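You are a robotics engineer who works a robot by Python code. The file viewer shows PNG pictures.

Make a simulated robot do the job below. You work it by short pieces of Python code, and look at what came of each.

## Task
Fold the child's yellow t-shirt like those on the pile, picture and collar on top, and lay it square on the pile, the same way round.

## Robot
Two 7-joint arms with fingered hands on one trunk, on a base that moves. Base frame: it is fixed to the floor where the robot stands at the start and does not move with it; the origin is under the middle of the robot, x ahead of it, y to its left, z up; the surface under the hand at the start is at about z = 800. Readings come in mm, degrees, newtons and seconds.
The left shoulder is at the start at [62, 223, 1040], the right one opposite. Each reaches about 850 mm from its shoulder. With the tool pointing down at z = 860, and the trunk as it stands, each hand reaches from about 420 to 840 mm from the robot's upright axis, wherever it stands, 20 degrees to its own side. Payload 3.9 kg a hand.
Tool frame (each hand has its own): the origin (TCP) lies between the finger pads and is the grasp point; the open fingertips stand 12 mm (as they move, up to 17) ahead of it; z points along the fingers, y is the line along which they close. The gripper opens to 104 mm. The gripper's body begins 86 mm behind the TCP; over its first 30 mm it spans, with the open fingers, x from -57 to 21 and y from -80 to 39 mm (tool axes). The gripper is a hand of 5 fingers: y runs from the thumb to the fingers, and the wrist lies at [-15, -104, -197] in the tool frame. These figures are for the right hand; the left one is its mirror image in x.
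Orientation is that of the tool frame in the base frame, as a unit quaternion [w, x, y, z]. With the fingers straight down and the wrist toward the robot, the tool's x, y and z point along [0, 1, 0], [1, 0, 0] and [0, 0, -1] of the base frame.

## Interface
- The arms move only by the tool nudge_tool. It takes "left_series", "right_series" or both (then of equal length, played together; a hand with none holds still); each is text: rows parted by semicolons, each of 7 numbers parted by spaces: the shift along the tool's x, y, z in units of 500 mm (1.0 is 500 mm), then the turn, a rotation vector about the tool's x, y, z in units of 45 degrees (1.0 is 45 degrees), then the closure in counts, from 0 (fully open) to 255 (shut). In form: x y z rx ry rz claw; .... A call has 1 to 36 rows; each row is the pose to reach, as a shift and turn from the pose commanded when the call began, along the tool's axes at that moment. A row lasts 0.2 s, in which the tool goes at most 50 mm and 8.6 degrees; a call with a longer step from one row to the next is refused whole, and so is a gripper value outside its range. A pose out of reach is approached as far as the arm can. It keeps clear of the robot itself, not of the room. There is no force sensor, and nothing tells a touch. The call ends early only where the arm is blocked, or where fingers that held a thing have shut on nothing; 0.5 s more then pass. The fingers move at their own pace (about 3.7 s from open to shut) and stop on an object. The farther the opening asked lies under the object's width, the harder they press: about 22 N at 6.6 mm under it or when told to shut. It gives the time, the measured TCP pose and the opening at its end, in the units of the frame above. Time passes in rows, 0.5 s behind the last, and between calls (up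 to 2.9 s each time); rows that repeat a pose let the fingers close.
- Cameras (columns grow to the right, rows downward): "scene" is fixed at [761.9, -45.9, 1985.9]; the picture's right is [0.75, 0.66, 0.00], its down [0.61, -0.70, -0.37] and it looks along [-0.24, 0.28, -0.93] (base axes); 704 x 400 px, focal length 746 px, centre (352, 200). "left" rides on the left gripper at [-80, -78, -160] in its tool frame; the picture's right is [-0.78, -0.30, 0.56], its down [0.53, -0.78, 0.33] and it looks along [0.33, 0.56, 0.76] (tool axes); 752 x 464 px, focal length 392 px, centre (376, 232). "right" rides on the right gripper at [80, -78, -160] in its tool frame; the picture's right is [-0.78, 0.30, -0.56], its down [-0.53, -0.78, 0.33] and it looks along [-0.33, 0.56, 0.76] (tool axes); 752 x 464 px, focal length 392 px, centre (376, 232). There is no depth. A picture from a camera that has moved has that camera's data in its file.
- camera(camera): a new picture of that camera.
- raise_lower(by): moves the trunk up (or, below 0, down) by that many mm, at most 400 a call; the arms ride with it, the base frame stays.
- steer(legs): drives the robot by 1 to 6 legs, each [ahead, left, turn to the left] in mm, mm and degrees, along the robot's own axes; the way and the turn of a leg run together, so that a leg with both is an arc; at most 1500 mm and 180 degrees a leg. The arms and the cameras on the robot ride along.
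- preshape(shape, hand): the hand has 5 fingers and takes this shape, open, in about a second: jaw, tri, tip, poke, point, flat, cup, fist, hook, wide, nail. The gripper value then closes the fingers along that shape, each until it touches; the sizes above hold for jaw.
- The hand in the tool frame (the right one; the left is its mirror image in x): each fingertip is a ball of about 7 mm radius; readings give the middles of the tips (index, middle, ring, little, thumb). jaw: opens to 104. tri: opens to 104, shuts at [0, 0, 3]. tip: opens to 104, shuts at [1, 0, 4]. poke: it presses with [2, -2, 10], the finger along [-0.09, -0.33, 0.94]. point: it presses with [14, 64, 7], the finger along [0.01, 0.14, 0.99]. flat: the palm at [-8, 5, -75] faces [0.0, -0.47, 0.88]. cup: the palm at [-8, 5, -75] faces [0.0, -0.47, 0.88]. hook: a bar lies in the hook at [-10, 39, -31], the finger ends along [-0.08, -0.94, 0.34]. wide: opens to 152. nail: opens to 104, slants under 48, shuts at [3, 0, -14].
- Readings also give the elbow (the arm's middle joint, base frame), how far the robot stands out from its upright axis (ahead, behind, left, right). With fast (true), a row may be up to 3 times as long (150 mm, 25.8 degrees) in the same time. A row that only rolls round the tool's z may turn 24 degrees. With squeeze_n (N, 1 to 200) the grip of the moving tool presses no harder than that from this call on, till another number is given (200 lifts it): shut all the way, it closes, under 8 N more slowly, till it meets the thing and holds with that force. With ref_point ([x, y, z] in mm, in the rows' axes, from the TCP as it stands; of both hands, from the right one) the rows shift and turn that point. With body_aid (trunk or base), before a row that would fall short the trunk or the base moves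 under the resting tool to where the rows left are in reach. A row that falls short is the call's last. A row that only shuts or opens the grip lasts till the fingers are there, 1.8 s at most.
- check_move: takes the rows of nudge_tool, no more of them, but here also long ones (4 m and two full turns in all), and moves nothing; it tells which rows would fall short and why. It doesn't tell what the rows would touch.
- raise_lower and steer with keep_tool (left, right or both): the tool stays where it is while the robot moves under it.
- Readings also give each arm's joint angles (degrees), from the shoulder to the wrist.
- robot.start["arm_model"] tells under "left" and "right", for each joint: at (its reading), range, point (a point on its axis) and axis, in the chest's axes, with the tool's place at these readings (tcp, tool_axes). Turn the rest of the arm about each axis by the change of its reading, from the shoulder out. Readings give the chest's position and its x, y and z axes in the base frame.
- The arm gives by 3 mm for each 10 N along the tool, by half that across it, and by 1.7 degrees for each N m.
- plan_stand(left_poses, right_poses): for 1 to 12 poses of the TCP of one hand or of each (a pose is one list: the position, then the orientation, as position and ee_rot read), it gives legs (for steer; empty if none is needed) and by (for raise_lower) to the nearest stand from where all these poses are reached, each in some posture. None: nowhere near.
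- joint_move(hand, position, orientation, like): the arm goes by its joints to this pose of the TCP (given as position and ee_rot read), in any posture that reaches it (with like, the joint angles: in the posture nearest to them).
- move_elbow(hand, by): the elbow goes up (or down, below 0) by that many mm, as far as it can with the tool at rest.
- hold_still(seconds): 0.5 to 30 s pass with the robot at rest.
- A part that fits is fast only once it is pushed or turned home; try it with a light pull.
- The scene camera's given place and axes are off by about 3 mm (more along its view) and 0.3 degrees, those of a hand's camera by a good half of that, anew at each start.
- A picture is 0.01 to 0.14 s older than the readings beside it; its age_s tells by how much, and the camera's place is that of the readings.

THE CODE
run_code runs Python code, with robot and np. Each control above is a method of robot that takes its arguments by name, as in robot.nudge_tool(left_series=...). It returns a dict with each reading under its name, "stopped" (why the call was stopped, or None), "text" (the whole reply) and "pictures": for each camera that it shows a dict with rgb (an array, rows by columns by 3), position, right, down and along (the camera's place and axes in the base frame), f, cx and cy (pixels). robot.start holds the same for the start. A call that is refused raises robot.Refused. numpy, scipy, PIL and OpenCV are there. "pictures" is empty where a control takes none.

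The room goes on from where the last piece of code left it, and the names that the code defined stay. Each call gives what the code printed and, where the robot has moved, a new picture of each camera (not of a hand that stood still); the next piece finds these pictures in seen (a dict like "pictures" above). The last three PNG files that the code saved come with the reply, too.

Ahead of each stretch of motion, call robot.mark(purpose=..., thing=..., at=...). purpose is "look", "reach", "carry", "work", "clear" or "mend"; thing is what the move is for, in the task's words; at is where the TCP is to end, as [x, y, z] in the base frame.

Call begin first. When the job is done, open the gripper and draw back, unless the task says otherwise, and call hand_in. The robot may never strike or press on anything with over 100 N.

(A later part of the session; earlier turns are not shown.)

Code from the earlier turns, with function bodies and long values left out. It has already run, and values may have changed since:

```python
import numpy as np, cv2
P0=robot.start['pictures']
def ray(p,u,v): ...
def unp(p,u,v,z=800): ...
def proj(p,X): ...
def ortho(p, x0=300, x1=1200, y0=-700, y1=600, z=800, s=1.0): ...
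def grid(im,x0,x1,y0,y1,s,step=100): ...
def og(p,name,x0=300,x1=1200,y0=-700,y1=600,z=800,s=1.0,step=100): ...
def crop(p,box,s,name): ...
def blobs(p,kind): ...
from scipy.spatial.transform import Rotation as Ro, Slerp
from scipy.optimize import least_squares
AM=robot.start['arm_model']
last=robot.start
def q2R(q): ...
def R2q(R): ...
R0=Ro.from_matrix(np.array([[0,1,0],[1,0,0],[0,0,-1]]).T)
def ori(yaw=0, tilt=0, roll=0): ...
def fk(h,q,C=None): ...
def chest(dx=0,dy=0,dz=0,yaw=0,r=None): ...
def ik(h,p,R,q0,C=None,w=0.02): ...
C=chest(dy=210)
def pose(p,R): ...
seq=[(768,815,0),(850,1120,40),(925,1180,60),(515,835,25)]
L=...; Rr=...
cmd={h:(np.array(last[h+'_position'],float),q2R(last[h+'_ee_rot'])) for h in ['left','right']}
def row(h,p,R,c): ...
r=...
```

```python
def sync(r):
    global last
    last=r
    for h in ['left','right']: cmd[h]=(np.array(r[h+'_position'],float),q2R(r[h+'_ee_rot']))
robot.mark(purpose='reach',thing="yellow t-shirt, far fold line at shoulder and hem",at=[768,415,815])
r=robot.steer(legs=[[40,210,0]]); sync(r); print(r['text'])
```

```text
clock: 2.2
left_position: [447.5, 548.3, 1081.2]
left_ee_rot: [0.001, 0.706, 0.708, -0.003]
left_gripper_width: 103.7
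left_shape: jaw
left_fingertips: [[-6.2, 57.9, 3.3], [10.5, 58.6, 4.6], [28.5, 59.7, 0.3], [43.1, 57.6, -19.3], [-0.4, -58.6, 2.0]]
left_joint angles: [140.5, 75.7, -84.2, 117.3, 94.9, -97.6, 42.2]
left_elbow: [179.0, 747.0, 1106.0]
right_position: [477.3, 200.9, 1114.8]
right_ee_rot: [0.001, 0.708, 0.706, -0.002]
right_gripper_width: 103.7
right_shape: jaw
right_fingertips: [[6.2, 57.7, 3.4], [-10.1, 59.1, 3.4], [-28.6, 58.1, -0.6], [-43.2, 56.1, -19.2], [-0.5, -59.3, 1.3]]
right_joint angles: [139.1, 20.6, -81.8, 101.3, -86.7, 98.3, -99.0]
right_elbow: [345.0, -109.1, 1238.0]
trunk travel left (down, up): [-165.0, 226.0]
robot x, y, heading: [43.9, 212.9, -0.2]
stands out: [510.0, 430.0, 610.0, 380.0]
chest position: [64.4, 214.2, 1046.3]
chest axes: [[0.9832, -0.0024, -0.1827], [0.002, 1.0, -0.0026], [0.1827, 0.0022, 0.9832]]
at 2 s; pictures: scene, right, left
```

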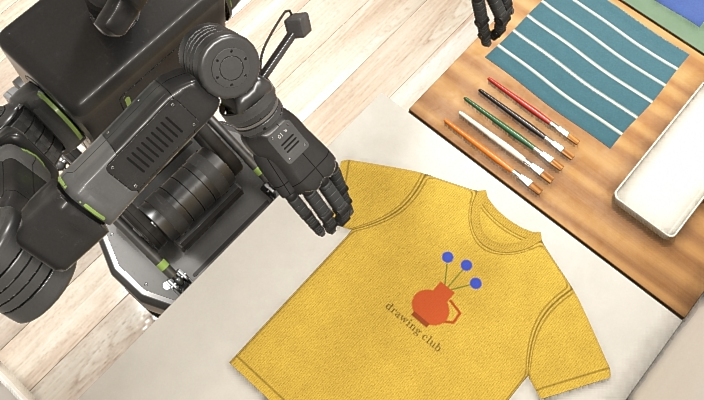

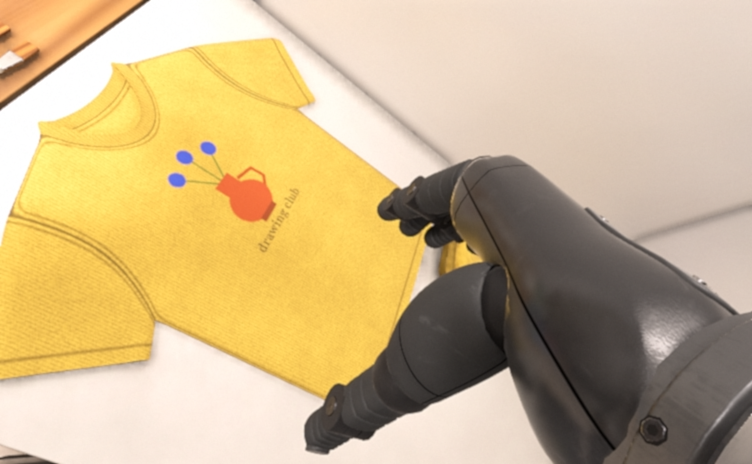

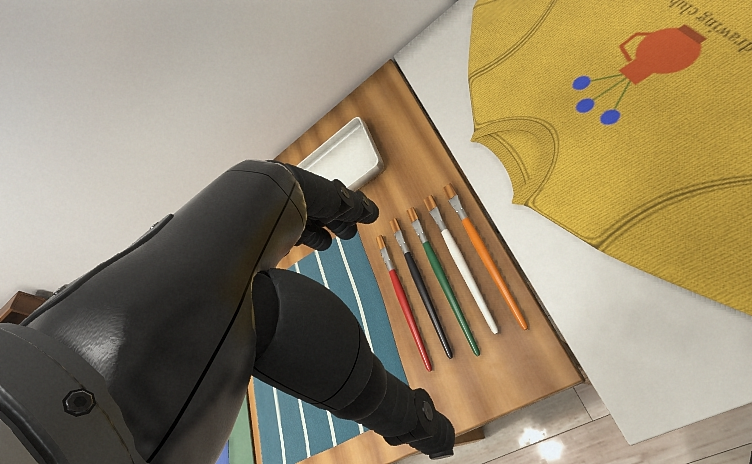

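```python
P1=dict(seen)
def tri(obs):
    A=np.zeros((3,3)); b=np.zeros(3)
    for p,uv in obs:
        o,d=ray(p,*uv); d=d/np.linalg.norm(d); M=np.eye(3)-np.outer(d,d); A+=M; b+=M@o
    X=np.linalg.solve(A,b); return X,[np.round(proj(p,X)-np.array(uv),1).tolist() for p,uv in obs]
def flowers(p,z=802):
    out=[]
    for c,s in blobs(p,'blue'):
        X=unp(p,*c,z)
        if 600<X[0]<740 and 300<X[1]<380: out.append((X[0],c))
    return [c for _,c in sorted(out,key=lambda t:t[0])]
F={n:flowers(p) for n,p in [('r0',P0['right']),('l0',P0['left']),('r1',P1['right']),('l1',P1['left'])]}
V={'r0':P0['right'],'l0':P0['left'],'r1':P1['right'],'l1':P1['left']}
for names in [('r0','l0'),('r1','l1'),('r0','r1'),('l0','l1'),('r0','l0','r1','l1')]:
    print(names,[np.round(tri([(V[n],F[n][i]) for n in names])[0],1).tolist() for i in range(3)])
og(P1['right'],'a.png',340,1000,-100,520,802,1.5,50)
def path(keys,n,ease=True):
    # keys: list of (pos,R,claw); smooth curve through them, n rows
    from scipy.interpolate import PchipInterpolator, CubicSpline
    P=np.array([k[0] for k in keys],float); Rs=Ro.concatenate([k[1] for k in keys]); c=np.array([k[2] for k in keys],float)
    d=[max(np.linalg.norm(P[i+1]-P[i]),np.degrees((Rs[i].inv()*Rs[i+1]).magnitude())*3,1e-3) for i in range(len(P)-1)]
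    s=np.r_[0,np.cumsum(d)]; s/=s[-1]
    t=np.arange(1,n+1)/n
    if ease:
        a=0.22; v=1/(1-a)
        t=np.where(t<a,v*t*t/(2*a),np.where(t>1-a,1-v*(1-t)**2/(2*a),v*(t-a/2)))
    t=np.clip(t,0,1)
    Pi=PchipInterpolator(s,P)(t); Ri=Slerp(s,Rs)(t); ci=np.interp(t,s,c)
    return [(Pi[i],Ri[i],ci[i]) for i in range(n)]
claw={'left':0,'right':0}
def here(h): return (cmd[h][0],cmd[h][1],claw[h])
def series(h,rows): return '; '.join(row(h,*x) for x in rows)
def steps(h,rows):
    pr=[here(h)]+list(rows)
    return round(max(np.linalg.norm(np.array(b[0])-np.array(a[0])) for a,b in zip(pr,pr[1:])),1), round(max(np.degrees((a[1].inv()*b[1]).magnitude()) for a,b in zip(pr,pr[1:])),1)
def chk(**kw):
    r=robot.check_move(**{h+'_series':series(h,v) for h,v in kw.items()}); print([l for l in r['text'].split('\n') if 'fingertips' not in l])
def go(left=None,right=None,quiet=False,**kw):
    global last
    d={h:v for h,v in [('left',left),('right',right)] if v is not None}
    r=robot.nudge_tool(**{h+'_series':series(h,v) for h,v in d.items()},**kw); last=r
    for h,v in d.items():
        cmd[h]=(np.array(v[-1][0],float),v[-1][1]); claw[h]=v[-1][2]
    if r['stopped'] or 'short' in r['text']: print('!!',r['text'])
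    if not quiet:
        for h in d:
            print(h,'cmd',cmd[h][0].round(1),'meas',r[h+'_position'],'rot err %.1f'%np.degrees((cmd[h][1].inv()*q2R(r[h+'_ee_rot'])).magnitude()),'w',r[h+'_gripper_width'],'elbow',r[h+'_elbow'],'q',r[h+'_joint angles'],'\n   tips',r[h+'_fingertips'])
    return r
seq=[(768,880,0),(768,815,0),(775,1000,25),(850,1130,48),(925,1185,60),(720,1020,42),(520,835,25)]
chk(left=[((x,415,z),ori(0,t),110) for x,z,t in seq],right=[((x,10,z),ori(0,t),110) for x,z,t in seq])
```

```text
('r0', 'l0') [[636.6, 340.7, 800.6], [668.6, 350.2, 800.7], [699.7, 336.2, 800.3]]
('r1', 'l1') [[636.6, 339.8, 803.4], [668.4, 349.4, 803.5], [698.9, 335.3, 803.6]]
('r0', 'r1') [[637.6, 340.3, 802.5], [669.6, 350.0, 802.3], [700.4, 335.8, 802.2]]
('l0', 'l1') [[634.6, 339.8, 802.9], [666.5, 349.4, 802.9], [697.0, 335.3, 803.0]]
('r0', 'l0', 'r1', 'l1') [[636.3, 339.9, 802.4], [668.2, 349.5, 802.4], [698.9, 335.4, 802.3]]
['right hand would fall short: row 7 (row 7: joint 5 at its end (1 is at the shoulder); short by 35.0 mm and 2.0 degrees; another posture of the arm reaches the last pose; with body_aid the robot looks for a place from which the rows are in reach)']
at 2 s; pictures: scene, a.png
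```

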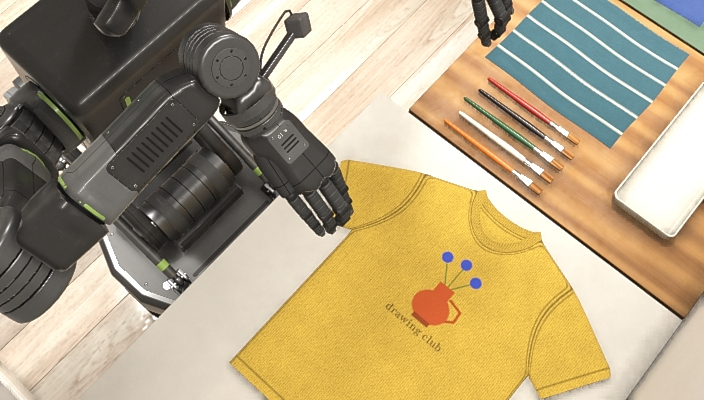

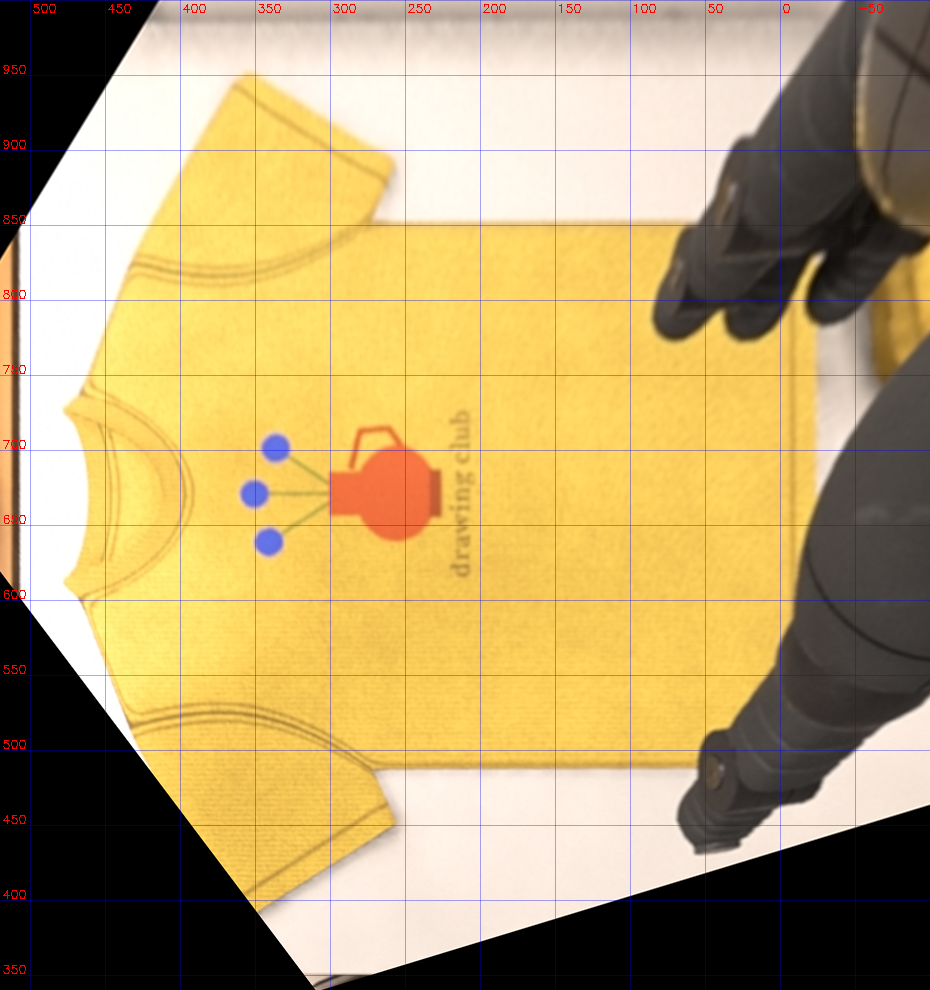

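```python
def best(h,p,R,seed,C=None):
    out=None
    for dq in [(0,0,0,0),(-20,20,0,30),(-30,30,20,10),(10,-20,-20,0)]:
        s=np.array(seed,float); s[:4]+=dq
        q,e,pts=ik(h,np.array(p,float),R,s,C,w=0.05)
        if out is None or e<out[1]-0.5: out=(q,e,pts)
    return out
seedA=[110,35,-90,70,-100,65,-130]; seedB=[110,35,-90,70,80,-65,50]
C=chest()
T=[((768,10,815),ori(0,0),C),((925,10,1185),ori(0,60),C),((520,10,835),ori(0,25),C),((760,10,815),ori(0,0),C),((630,10,835),ori(0,25),C),
   ((525,430,820),ori(90,0),C),((525,20,835),ori(90,25),C),((525,430,820),ori(45,0),C),((525,20,835),ori(45,25),C),((525,220,820),ori(-45,0),C),((525,220,820),ori(-90,0),C)]
C2=chest(dx=46,dy=-213,yaw=-35)
T+=[((770,-290,1090),ori(-45,35),C2),((770,-75,875),ori(-45,25),C2),((770,-290,1090),ori(-90,20,-30),C2),((770,-75,875),ori(-90,15,-30),C2),((770,-290,1090),ori(-90,20,30),C2),((770,-75,875),ori(-90,15,30),C2)]
for p,R,c in T:
    for s in (seedA,seedB):
        q,e,pts=best('right',p,R,s,c); print(p,'err %.0f'%e,q.round(0),'elb',pts[3].round(0),'wr',pts[5].round(0))
```

```text
(768, 10, 815) err 0 [ 101.   29.  -97.   61. -110.   54. -139.] elb [ 399. -150. 1041.] wr [ 663.   -5. 1012.]
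(768, 10, 815) err 0 [101.  29. -97.  61.  70. -54.  41.] elb [ 399. -150. 1041.] wr [ 664.   -5. 1012.]
(925, 10, 1185) err 0 [ 114.   14.  -86.   30. -156.   18. -117.] elb [ 416.  -69. 1116.] wr [ 702.   -5. 1193.]
(925, 10, 1185) err 0 [114.  14. -86.  30.  24. -18.  63.] elb [ 416.  -69. 1116.] wr [ 702.   -5. 1193.]
(520, 10, 835) err 11 [ 104.   62. -109.  140. -163.   75.  -85.] elb [ 273. -290. 1045.] wr [348.  -4. 981.]
(520, 10, 835) err 0 [ 89.  63. -95. 141.  12. -77.  90.] elb [ 262. -295. 1005.] wr [342.  -5. 970.]
(760, 10, 815) err 0 [ 101.   30.  -97.   65. -111.   55. -137.] elb [ 395. -158. 1042.] wr [ 655.   -5. 1012.]
(760, 10, 815) err 0 [101.  30. -97.  65.  69. -55.  43.] elb [ 395. -158. 1042.] wr [ 656.   -5. 1012.]
(630, 10, 835) err 0 [  90.   55.  -91.  119. -161.   65.  -97.] elb [ 303. -267. 1003.] wr [452.  -5. 970.]
(630, 10, 835) err 0 [ 90.  55. -91. 119.  19. -65.  83.] elb [ 303. -267. 1003.] wr [452.  -5. 970.]
(525, 430, 820) err 66 [ 111.   -3. -107.   85.  -90.   34. -171.] elb [ 424.   27. 1091.] wr [ 469.  315. 1008.]
(525, 430, 820) err 0 [ 93.  -7. -83.  65.  93. -59. -22.] elb [ 423.   46. 1000.] wr [ 540.  325. 1017.]
(525, 20, 835) err 40 [ 123.   47. -146.   87. -163.  -57. -120.] elb [ 322. -242. 1115.] wr [ 555. -155.  943.]
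(525, 20, 835) err 0 [ 64.  57. -52.  92. 128. -70. -70.] elb [ 263. -278.  938.] wr [ 540. -158.  970.]
(525, 430, 820) err 0 [ 103.   -7.  -97.   81. -115.   58. -128.] elb [ 425.   46. 1051.] wr [ 462.  346. 1017.]
(525, 430, 820) err 0 [103.  -7. -97.  81.  65. -58.  52.] elb [ 425.   46. 1050.] wr [ 462.  346. 1017.]
(525, 20, 835) err 0 [  97.   76. -101.  124. -108.   17. -169.] elb [ 198. -324. 1031.] wr [ 410. -116.  970.]
(525, 20, 835) err 0 [  97.   76. -101.  124.   72.  -17.   11.] elb [ 198. -324. 1031.] wr [ 410. -116.  970.]
(525, 220, 820) err 0 [ 108.    4. -102.   97. -109.  104.  -44.] elb [ 428.  -13. 1081.] wr [ 441.  283. 1017.]
(525, 220, 820) err 0 [ 108.    4. -102.   97.   71. -104.  136.] elb [ 428.  -13. 1081.] wr [ 441.  283. 1017.]
(525, 220, 820) err 0 [ 112.   -7. -110.   74.  -81.  109.  -15.] elb [ 420.   47. 1099.] wr [ 510.  324. 1017.]
(525, 220, 820) err 0 [ 112.   -7. -110.   74.   99. -109.  165.] elb [ 420.   47. 1099.] wr [ 510.  324. 1017.]
(770, -290, 1090) err 15 [ 118.  -22.  -90.   34. -142.   70. -107.] elb [ 321. -263. 1131.] wr [ 603. -167. 1187.]
(770, -290, 1090) err 14 [118. -22. -90.  34.  38. -70.  73.] elb [ 321. -263. 1131.] wr [ 603. -167. 1187.]
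(770, -75, 875) err 105 [  95.  -22.  -90.   62. -158.   82.  -86.] elb [ 332. -271. 1012.] wr [ 546.  -56. 1007.]
(770, -75, 875) err 105 [ 95. -22. -90.  62.  22. -81.  94.] elb [ 332. -271. 1012.] wr [ 546.  -56. 1007.]
(770, -290, 1090) err 215 [ 120.  -22.  -90.   33. -135.  114. -103.] elb [ 319. -262. 1138.] wr [ 602. -172. 1199.]
(770, -290, 1090) err 214 [ 120.  -22.  -90.   33.   45. -114.   77.] elb [ 319. -262. 1138.] wr [ 602. -172. 1199.]
(770, -75, 875) err 271 [ 104.  -22.  -90.   52. -119.  113.  -70.] elb [ 332. -271. 1059.] wr [ 579.  -95. 1066.]
(770, -75, 875) err 271 [ 104.  -22.  -90.   52.   61. -113.  110.] elb [ 332. -271. 1059.] wr [ 579.  -95. 1066.]
(770, -290, 1090) err 53 [ 119.  -22.  -90.   35. -138.   86.  -68.] elb [ 320. -262. 1135.] wr [ 600. -161. 1193.]
(770, -290, 1090) err 53 [119. -22. -90.  35.  42. -86. 112.] elb [ 320. -262. 1135.] wr [ 600. -161. 1193.]
(770, -75, 875) err 134 [  95.  -22.  -90.   63. -153.   93.  -43.] elb [ 332. -271. 1012.] wr [ 543.  -53. 1007.]
(770, -75, 875) err 134 [ 95. -22. -90.  63.  27. -93. 137.] elb [ 332. -271. 1012.] wr [ 543.  -53. 1007.]
at 2 s; pictures: none, as the robot has not moved
```

```python
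q,e,pts=best('right',(690,30,970),ori(0,0),seedB); print(q.round(0),e)
robot.mark(purpose='reach',thing="yellow t-shirt, far fold line at the hem",at=[768,10,817])
r=robot.joint_move(hand='right',position=[690,30,970],orientation=R2q(ori(0,0)),like=[float(x) for x in q]); print(r['text'])
last=r; cmd['right']=(np.array([690,30,970.]),ori(0,0))
```

```text
[117.  36. -93.  82.  75. -73.  49.] 0.013538496043975478
clock: 6.8
left_position: [447.2, 546.7, 1081.7]
left_ee_rot: [0.0, 0.707, 0.707, -0.002]
left_gripper_width: 103.7
left_shape: jaw
left_fingertips: [[-6.2, 57.9, 3.3], [10.5, 58.6, 4.6], [28.5, 59.7, 0.3], [43.1, 57.6, -19.3], [-0.4, -58.6, 2.0]]
left_joint angles: [140.7, 75.8, -84.0, 117.4, 95.0, -97.7, 42.1]
left_elbow: [178.0, 747.0, 1105.0]
right_position: [691.3, 30.6, 968.7]
right_ee_rot: [0.001, 0.706, 0.708, 0.001]
right_gripper_width: 103.7
right_shape: jaw
right_fingertips: [[6.2, 57.7, 3.4], [-10.1, 59.1, 3.4], [-28.6, 58.1, -0.6], [-43.2, 56.1, -19.2], [-0.5, -59.3, 1.3]]
right_joint angles: [116.2, 36.3, -91.4, 82.7, 74.3, -73.9, 48.7]
right_elbow: [367.0, -190.0, 1113.0]
trunk travel left (down, up): [-165.0, 226.0]
robot x, y, heading: [43.9, 213.0, -0.2]
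stands out: [730.0, 430.0, 600.0, 470.0]
chest position: [65.0, 212.4, 1045.7]
chest axes: [[0.9829, -0.0023, -0.184], [0.0022, 1.0, -0.0008], [0.184, 0.0004, 0.9829]]
at 7 s; pictures: scene, right
```

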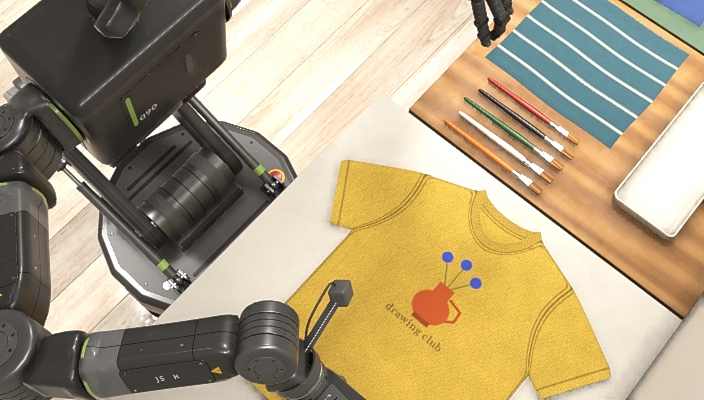

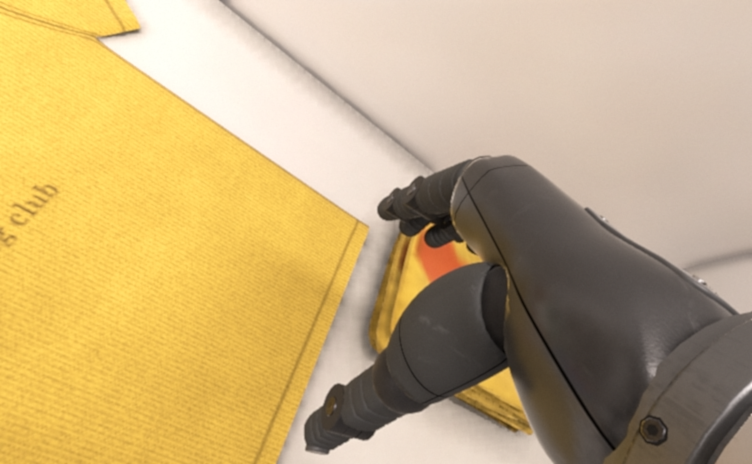

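```python
P2=dict(seen)
robot.mark(purpose='reach',thing="yellow t-shirt, far fold line at shoulder and hem",at=[768,422,817])
n=16
L=path([here('left'),((720,440,920),ori(),110),((768,422,830),ori(),120)],n)
Rr=path([here('right'),((758,12,880),ori(),100),((768,10,830),ori(),120)],n)
print(steps('left',L),steps('right',Rr))
r=go(L,Rr)
```

```text
(np.float64(37.6), np.float64(0.0)) (np.float64(13.9), np.float64(0.0))
left cmd [768. 422. 830.] meas [765.8, 419.7, 832.0] rot err 0.3 w 55.1 elbow [395.0, 583.0, 1055.0] q [103.9, 30.4, -98.4, 63.9, 71.9, -55.5, 41.4] 
   tips [[-6.3, 34.6, 3.6], [11.3, 34.9, 4.2], [27.0, 35.3, 1.0], [42.1, 37.1, -11.7], [-0.3, -35.0, 2.5]]
right cmd [768.  10. 830.] meas [767.7, 10.3, 830.4] rot err 0.1 w 55.2 elbow [397.0, -155.0, 1045.0] q [101.7, 29.3, -94.6, 63.1, 69.3, -56.9, 41.2] 
   tips [[6.2, 34.4, 4.1], [-11.0, 35.2, 4.1], [-27.0, 36.4, 0.4], [-43.5, 37.2, -11.0], [-0.4, -36.6, 3.1]]
at 11 s; pictures: scene, right, left
```

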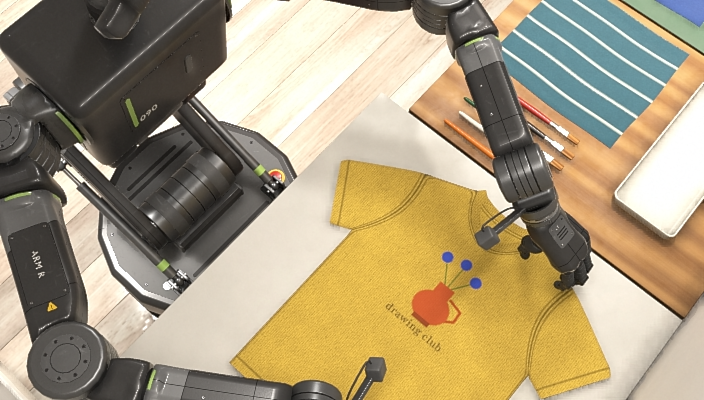

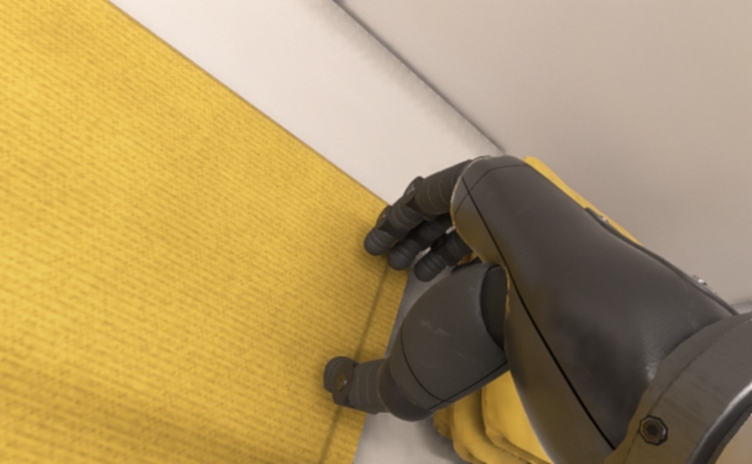

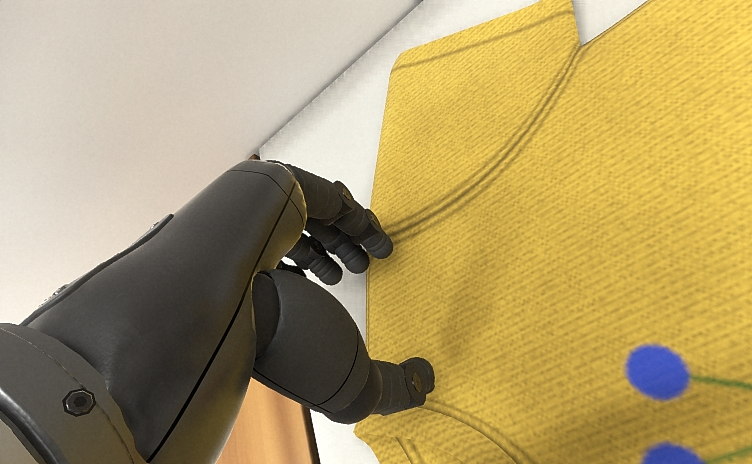

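```python
def rebase(*hs):
    for h in hs or ['left','right']: cmd[h]=(np.array(last[h+'_position'],float),q2R(last[h+'_ee_rot']))
rebase()
n=5
L=path([here('left'),((767,421,810.5),ori(),120)],n)
Rr=path([here('right'),((768,10,810.5),ori(),120)],n)
r=go(L,Rr)
```

```text
left cmd [767.  421.  810.5] meas [767.6, 420.8, 813.4] rot err 0.5 w 55.0 elbow [396.0, 582.0, 1044.0] q [101.7, 30.3, -98.3, 63.1, 70.6, -53.2, 41.8] 
   tips [[-6.2, 34.6, 4.4], [11.3, 34.9, 4.2], [27.0, 35.3, 1.0], [42.1, 37.1, -11.7], [-0.3, -35.0, 2.5]]
right cmd [768.   10.  810.5] meas [767.7, 9.7, 813.7] rot err 0.3 w 55.2 elbow [397.0, -154.0, 1036.0] q [99.9, 29.2, -94.6, 62.6, 68.0, -55.2, 41.7] 
   tips [[5.6, 34.5, 3.8], [-11.0, 35.2, 4.1], [-27.0, 36.4, 0.4], [-43.5, 37.2, -11.0], [-0.4, -36.6, 3.1]]
at 13 s; pictures: scene, right, left
```

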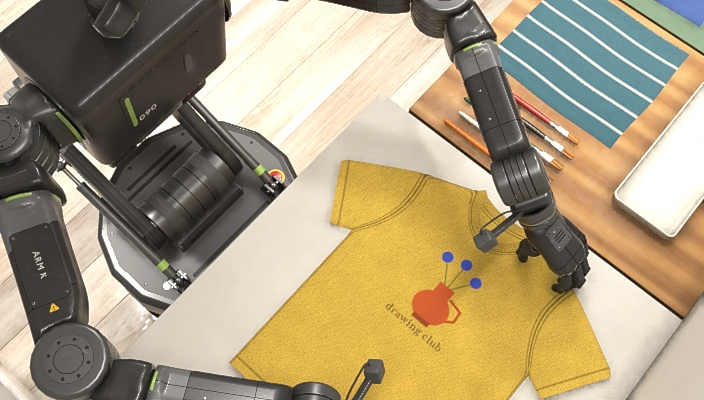

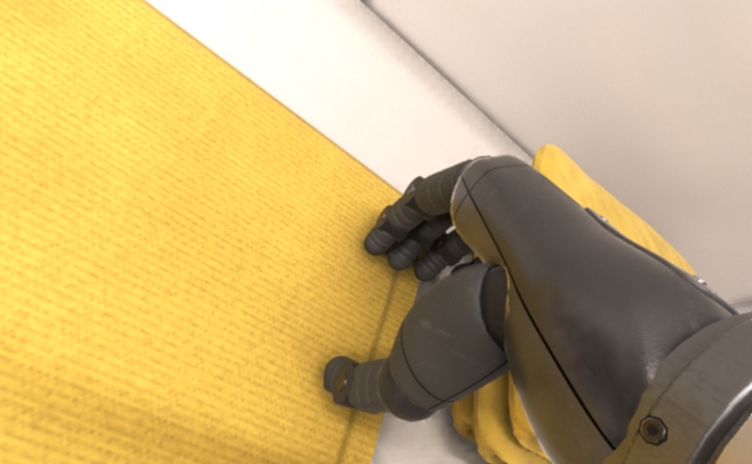

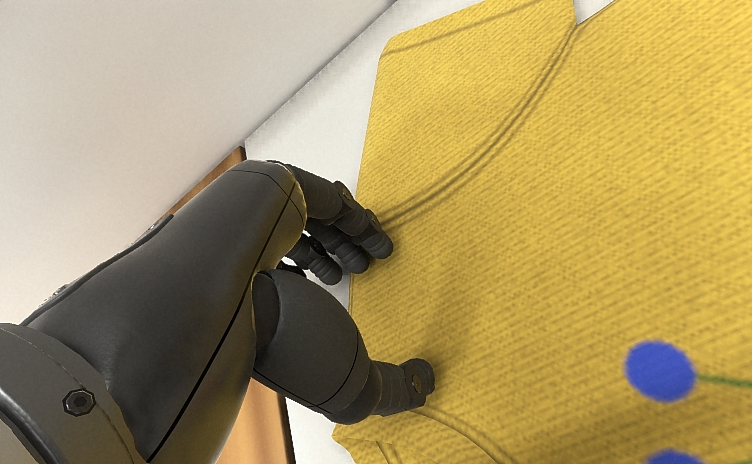

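```python
robot.mark(purpose='work',thing="pinch the yellow t-shirt at shoulder and hem",at=[768,421,812])
cs=list(np.linspace(128,255,14))+[255,255]
L=[((767,421,811.2),ori(0,1.0),c) for c in cs]
Rr=[((768,10,811.2),ori(0,1.0),c) for c in cs]
r=go(L,Rr)
```

```text
left cmd [767.  421.  811.2] meas [767.3, 421.2, 812.7] rot err 0.4 w 6.9 elbow [394.0, 585.0, 1043.0] q [101.6, 30.9, -98.5, 64.3, 69.4, -52.5, 43.1] 
   tips [[-6.7, 12.6, 4.0], [11.1, 11.1, 3.6], [27.2, 7.2, -0.5], [43.3, 9.1, -11.9], [-2.3, -2.2, -0.2]]
right cmd [768.   10.  811.2] meas [767.9, 9.7, 813.6] rot err 0.1 w 6.1 elbow [396.0, -157.0, 1035.0] q [99.8, 29.6, -94.8, 63.7, 66.9, -54.7, 42.9] 
   tips [[7.1, 9.8, 3.6], [-10.2, 9.3, 1.5], [-26.9, 6.2, -0.8], [-42.4, 8.1, -11.4], [1.0, -2.4, 0.2]]
at 20 s; pictures: scene, right, left
```

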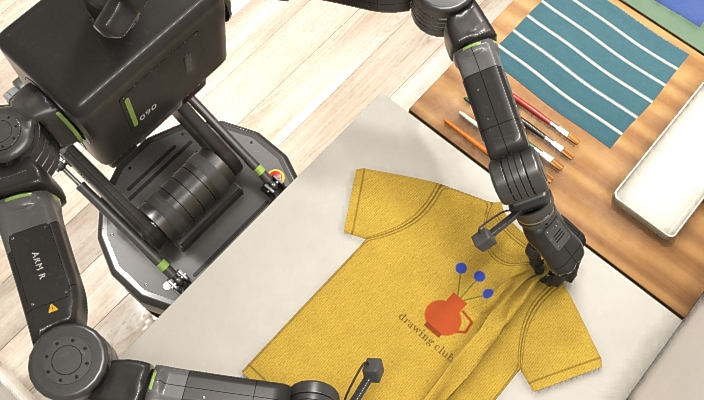

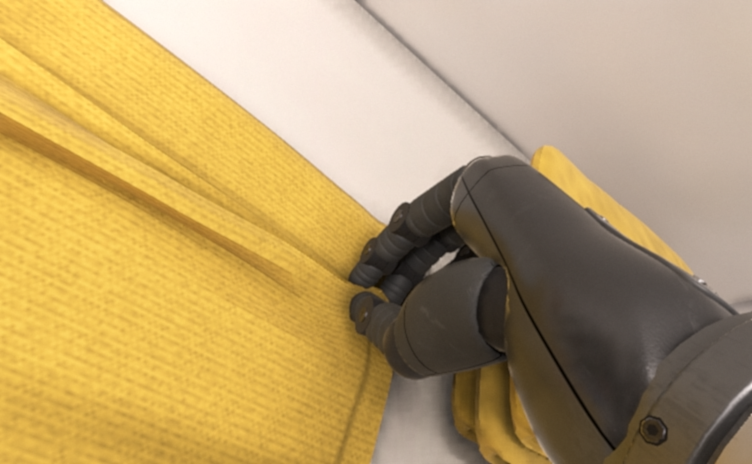

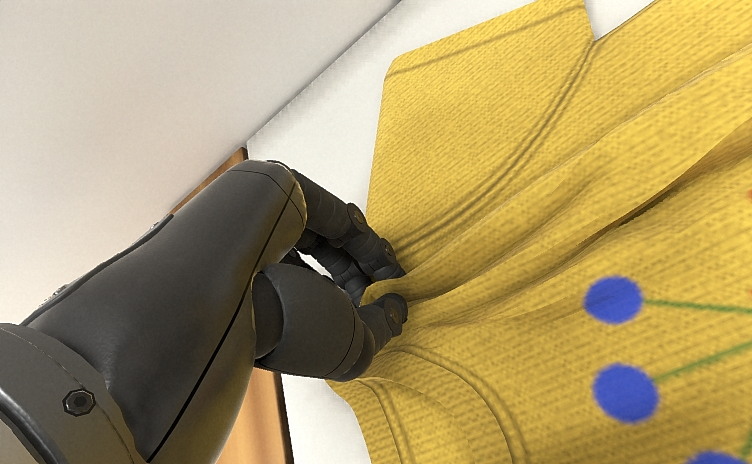

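```python
robot.mark(purpose='work',thing="lift the yellow t-shirt to turn it face down",at=[922,421,1190])
keys=[(770,900,8),(785,1010,25),(850,1130,47),(922,1190,58)]
n=26
L=path([here('left')]+[((x,421.5,z),ori(0,t),255) for x,z,t in keys],n)
Rr=path([here('right')]+[((x,9.5,z),ori(0,t),255) for x,z,t in keys],n)
print(steps('left',L),steps('right',Rr))
k2=[(820,1115,50),(720,1020,42),(600,895,32),(520,835,25)]
chk(left=L[1::2]+[((x,421,z),ori(0,t),255) for x,z,t in k2],right=Rr[1::2]+[((x,10,z),ori(0,t),255) for x,z,t in k2])
r=go(L,Rr)
```

```text
(np.float64(22.0), np.float64(3.4)) (np.float64(22.0), np.float64(3.4))
['every row is in reach']
left cmd [ 922.   421.5 1190. ] meas [922.2, 422.7, 1189.9] rot err 0.3 w 4.5 elbow [411.0, 506.0, 1128.0] q [116.2, 16.1, -89.8, 32.6, 33.6, -19.5, 58.0] 
   tips [[-5.8, 13.2, 4.4], [10.7, 9.8, 2.5], [26.7, 6.7, -0.2], [42.5, 7.2, -11.7], [-0.1, 0.6, 0.6]]
right cmd [ 922.     9.5 1190. ] meas [923.1, 9.0, 1189.8] rot err 0.3 w 2.9 elbow [412.0, -73.0, 1126.0] q [115.6, 14.2, -87.3, 30.8, 33.6, -20.0, 55.3] 
   tips [[5.8, 11.2, 5.8], [-12.3, 7.4, 2.8], [-27.0, 3.1, -0.2], [-43.0, 6.0, -11.7], [1.9, -1.9, 0.0]]
at 26 s; pictures: scene, right, left
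```

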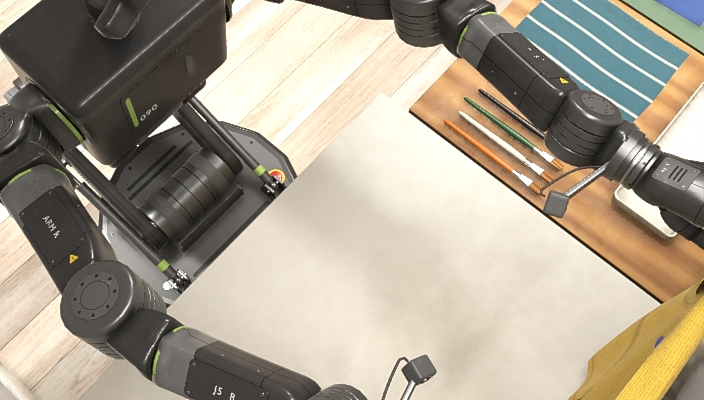

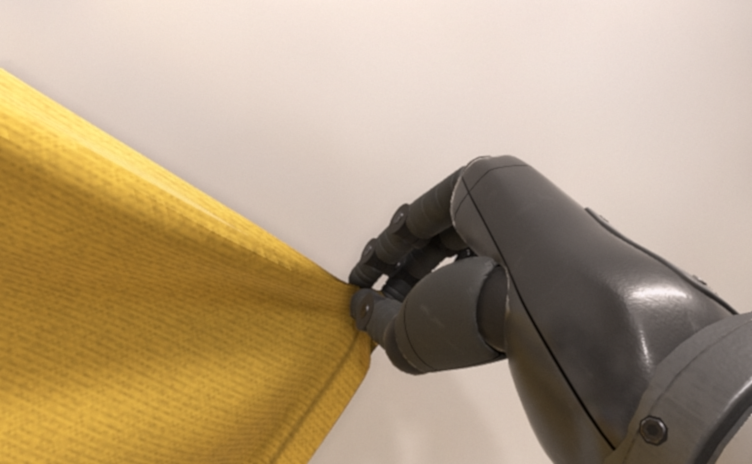

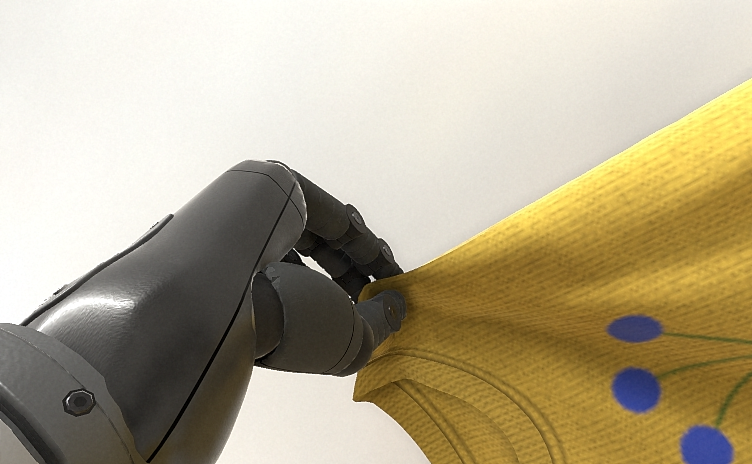

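```python
crop(seen['scene'],(540,250,704,400),6,'a.png')
for z in [802,820,840,860]:
    print(z,unp(seen['scene'],588,362,z).round(0),unp(seen['scene'],571,396,z).round(0))
print(proj(seen['scene'],[922,350,835]),proj(seen['scene'],[922,255,895]),proj(seen['scene'],[922,430,960]))
```

```text
802 [912. 346. 802.] [922. 285. 802.]
820 [910. 340. 820.] [919. 280. 820.]
840 [907. 333. 840.] [917. 275. 840.]
860 [905. 326. 860.] [914. 269. 860.]
[601.48455906 360.62255666] [576.7099125  404.33423655] [661.47182024 302.28257312]
at 26 s; pictures: a.png
```

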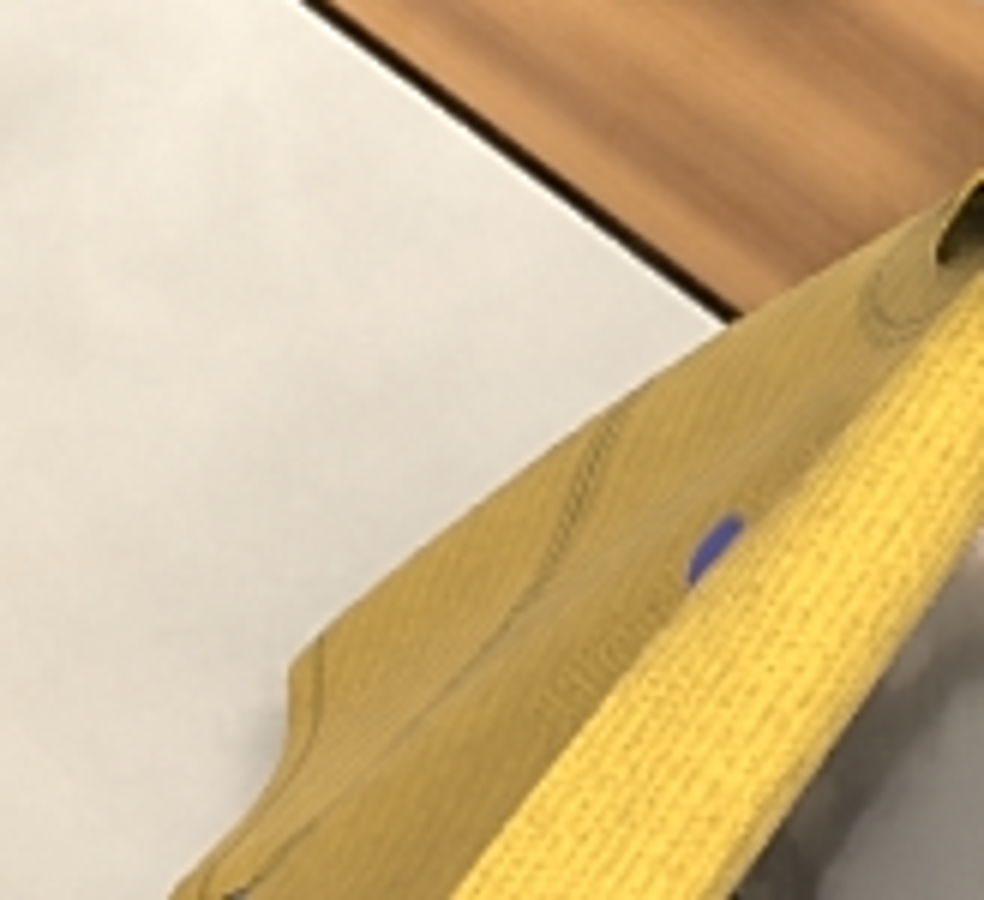

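```python
robot.mark(purpose='work',thing="lay the yellow t-shirt face down, first side folded in",at=[520,421,833])
keys=[(885,1158,55),(805,1068,48),(700,972,40),(610,890,32),(560,850,28),(520,833,25)]
n=28
L=path([here('left')]+[((x,421.5,z),ori(0,t),255) for x,z,t in keys],n)
Rr=path([here('right')]+[((x,9.5,z),ori(0,t),255) for x,z,t in keys],n)
print(steps('left',L),steps('right',Rr))
r=go(L,Rr)
```

```text
(np.float64(25.0), np.float64(1.6)) (np.float64(25.0), np.float64(1.6))
left cmd [520.  421.5 833. ] meas [520.5, 421.9, 832.6] rot err 0.0 w 4.5 elbow [255.0, 724.0, 1014.0] q [91.8, 65.5, -98.9, 141.0, 11.6, -74.9, 90.7] 
   tips [[-5.8, 13.2, 4.4], [10.7, 9.8, 2.5], [26.7, 6.7, -0.2], [42.5, 7.2, -11.7], [-0.1, 0.6, 0.6]]
right cmd [520.    9.5 833. ] meas [520.5, 9.4, 833.2] rot err 0.3 w 2.7 elbow [264.0, -295.0, 1008.0] q [90.2, 63.1, -96.8, 140.9, 11.9, -77.3, 90.2] 
   tips [[5.8, 11.2, 5.8], [-12.3, 7.4, 2.8], [-27.0, 3.1, -0.2], [-43.0, 6.0, -11.7], [1.9, -1.9, 0.0]]
at 33 s; pictures: scene, right, left
```

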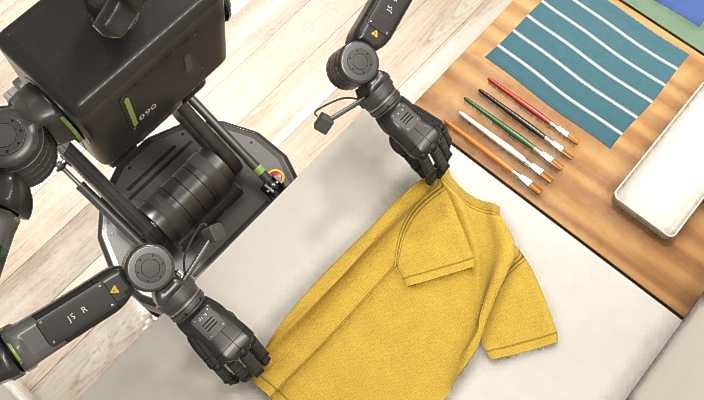

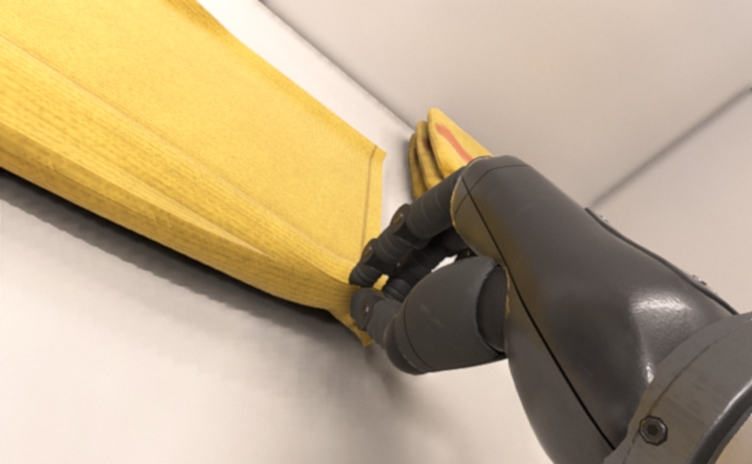

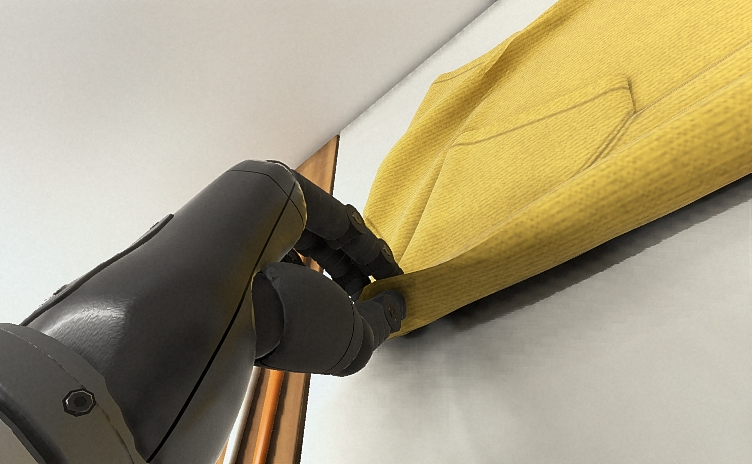

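```python
P3=dict(seen)
og(P3['scene'],'a.png',380,1000,-100,520,804,1.6,50)
og(P3['right'],'b.png',380,1000,-340,400,803,1.3,50)
crop(P3['scene'],(230,140,580,400),3.5,'c.png')
```

```text
at 33 s; pictures: a.png, b.png, c.png
```

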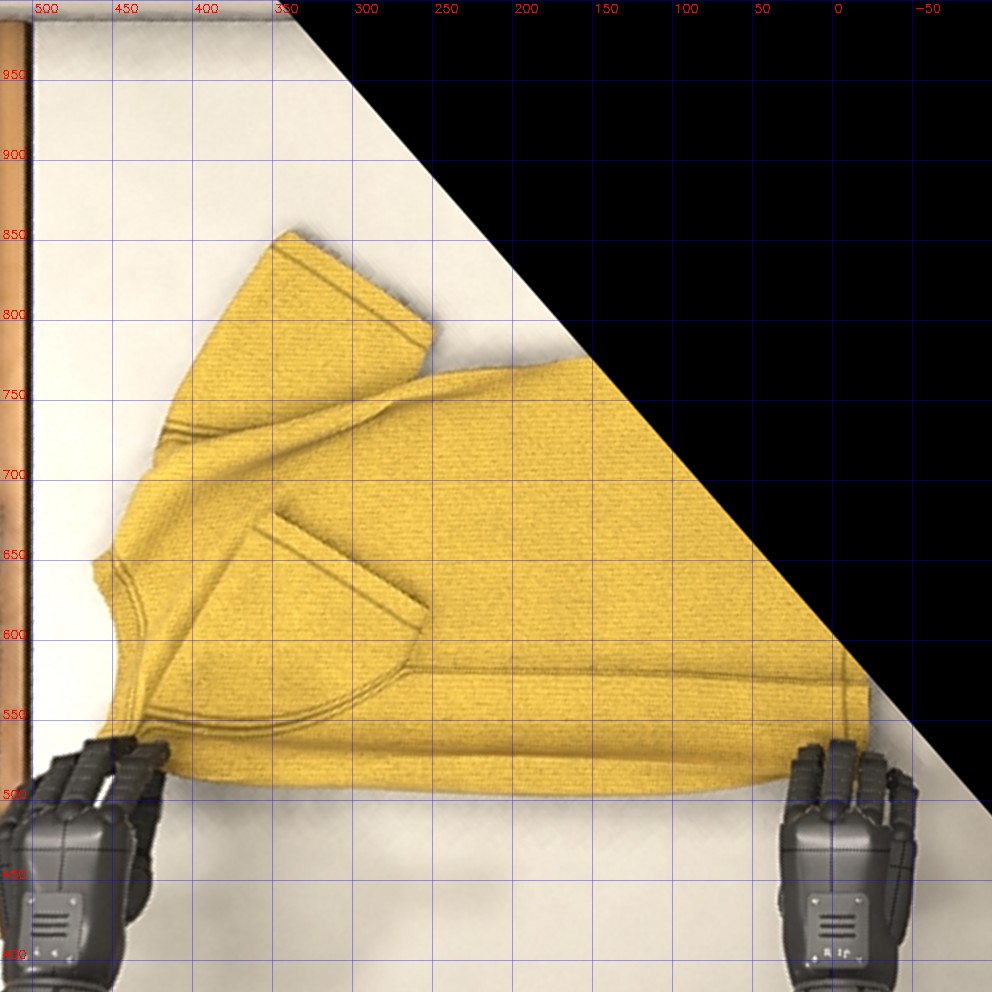

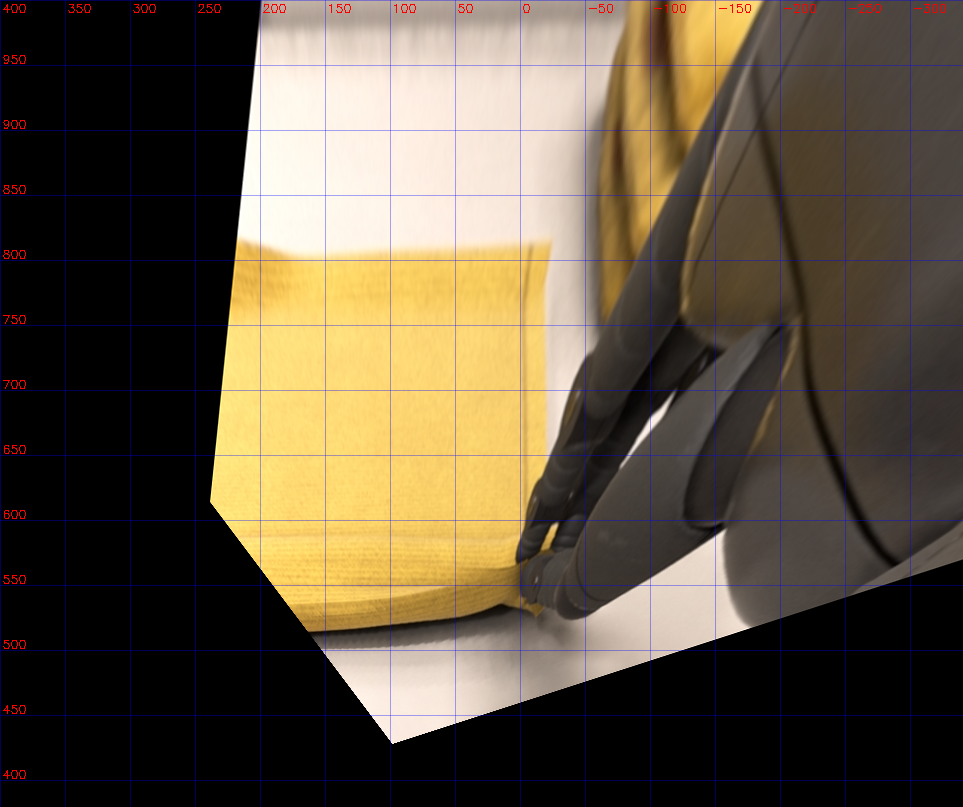

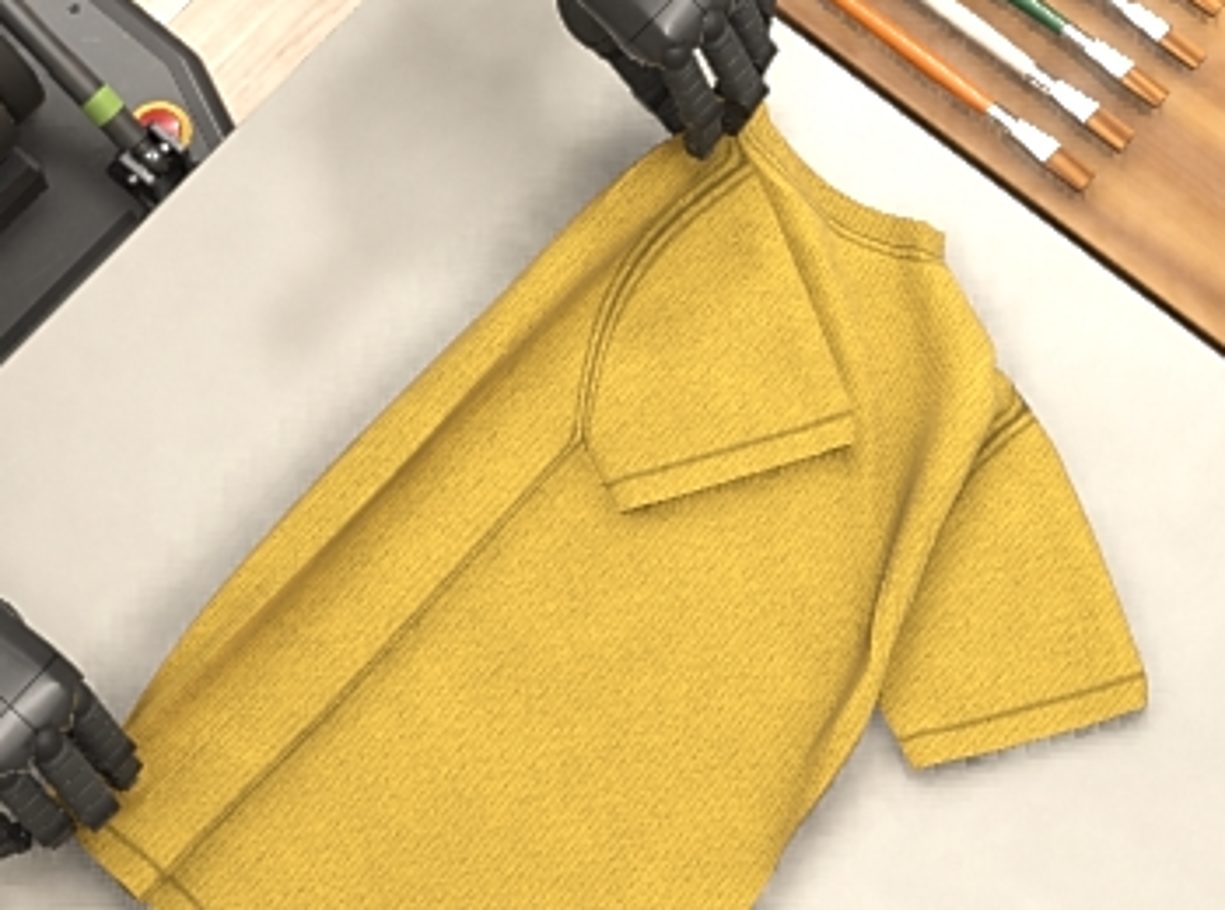

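```python
robot.mark(purpose='clear',thing="let go of the first fold of the yellow t-shirt",at=[515,421,880])
def rel(y):
    return [((518,y,828),ori(0,25),255),((517,y,825),ori(0,25),235),((517,y,825),ori(0,25),220),((517,y,825),ori(0,25),205),((517,y,825),ori(0,25),190),((517,y,826),ori(0,25),175),((517,y,828),ori(0,25),160),
            ((515,y,838),ori(0,24),150),((514,y,855),ori(0,22),150),((518,y,880),ori(0,20),150)]
L=rel(421.5); Rr=rel(9.5)
L+=path([L[-1],((570,405,925),ori(0,14),150),((700,360,915),ori(0,5),150),((790,330,870),ori(0,1),150)],12,ease=False)
Rr+=path([Rr[-1],((560,10,925),ori(0,14),150),((670,10,915),ori(0,5),150),((745,10,870),ori(0,1),150)],12,ease=False)
print(steps('left',L),steps('right',Rr))
r=go(L[:10],Rr[:10],quiet=True)
robot.mark(purpose='reach',thing="far sleeve and far hem corner of the yellow t-shirt",at=[815,325,812])
r=go(L[10:],Rr[10:])
```

```text
(np.float64(29.7), np.float64(2.2)) (np.float64(25.7), np.float64(2.1))
left cmd [790. 330. 870.] meas [790.7, 329.2, 870.2] rot err 0.3 w 40.6 elbow [422.0, 506.0, 1053.0] q [102.5, 16.3, -88.3, 52.0, 66.3, -62.6, 41.0] 
   tips [[-6.5, 28.8, 3.4], [11.2, 28.7, 4.2], [28.4, 29.4, 0.1], [43.6, 30.8, -11.6], [0.6, -29.0, 3.2]]
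right cmd [745.  10. 870.] meas [745.1, 9.2, 869.6] rot err 0.3 w 40.6 elbow [384.0, -178.0, 1050.0] q [102.3, 33.8, -87.9, 72.2, 65.6, -64.0, 43.4] 
   tips [[5.8, 28.1, 3.7], [-11.8, 27.6, 3.9], [-27.3, 29.5, -0.1], [-41.4, 31.7, -11.6], [0.1, -29.6, 3.0]]
at 40 s; pictures: scene, right, left
```

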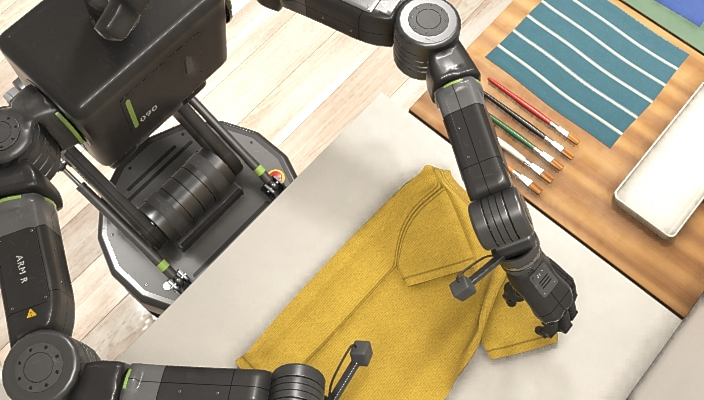

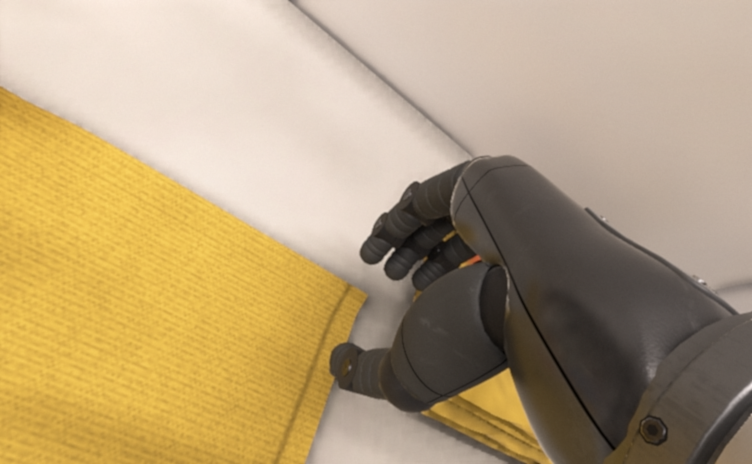

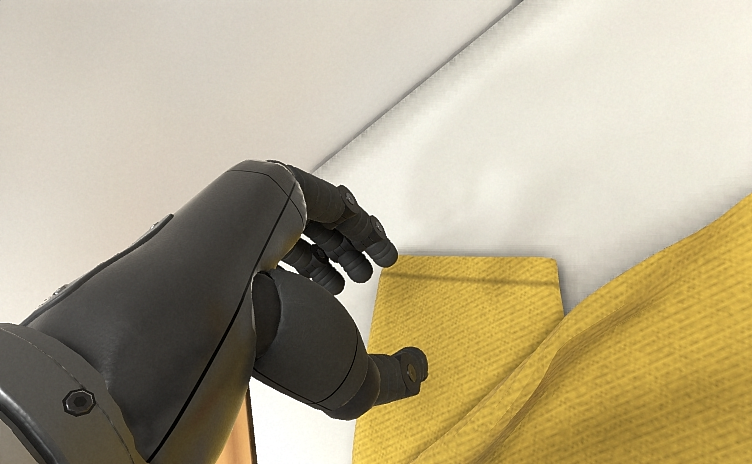

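```python
P4=dict(seen)
og(P4['scene'],'a.png',420,920,-100,520,804,1.8,50)
og(P4['right'],'b.png',600,920,-150,300,802,2.2,50)
og(P4['left'],'c.png',620,920,100,450,802,2.5,50)
```

```text
at 40 s; pictures: a.png, b.png, c.png
```

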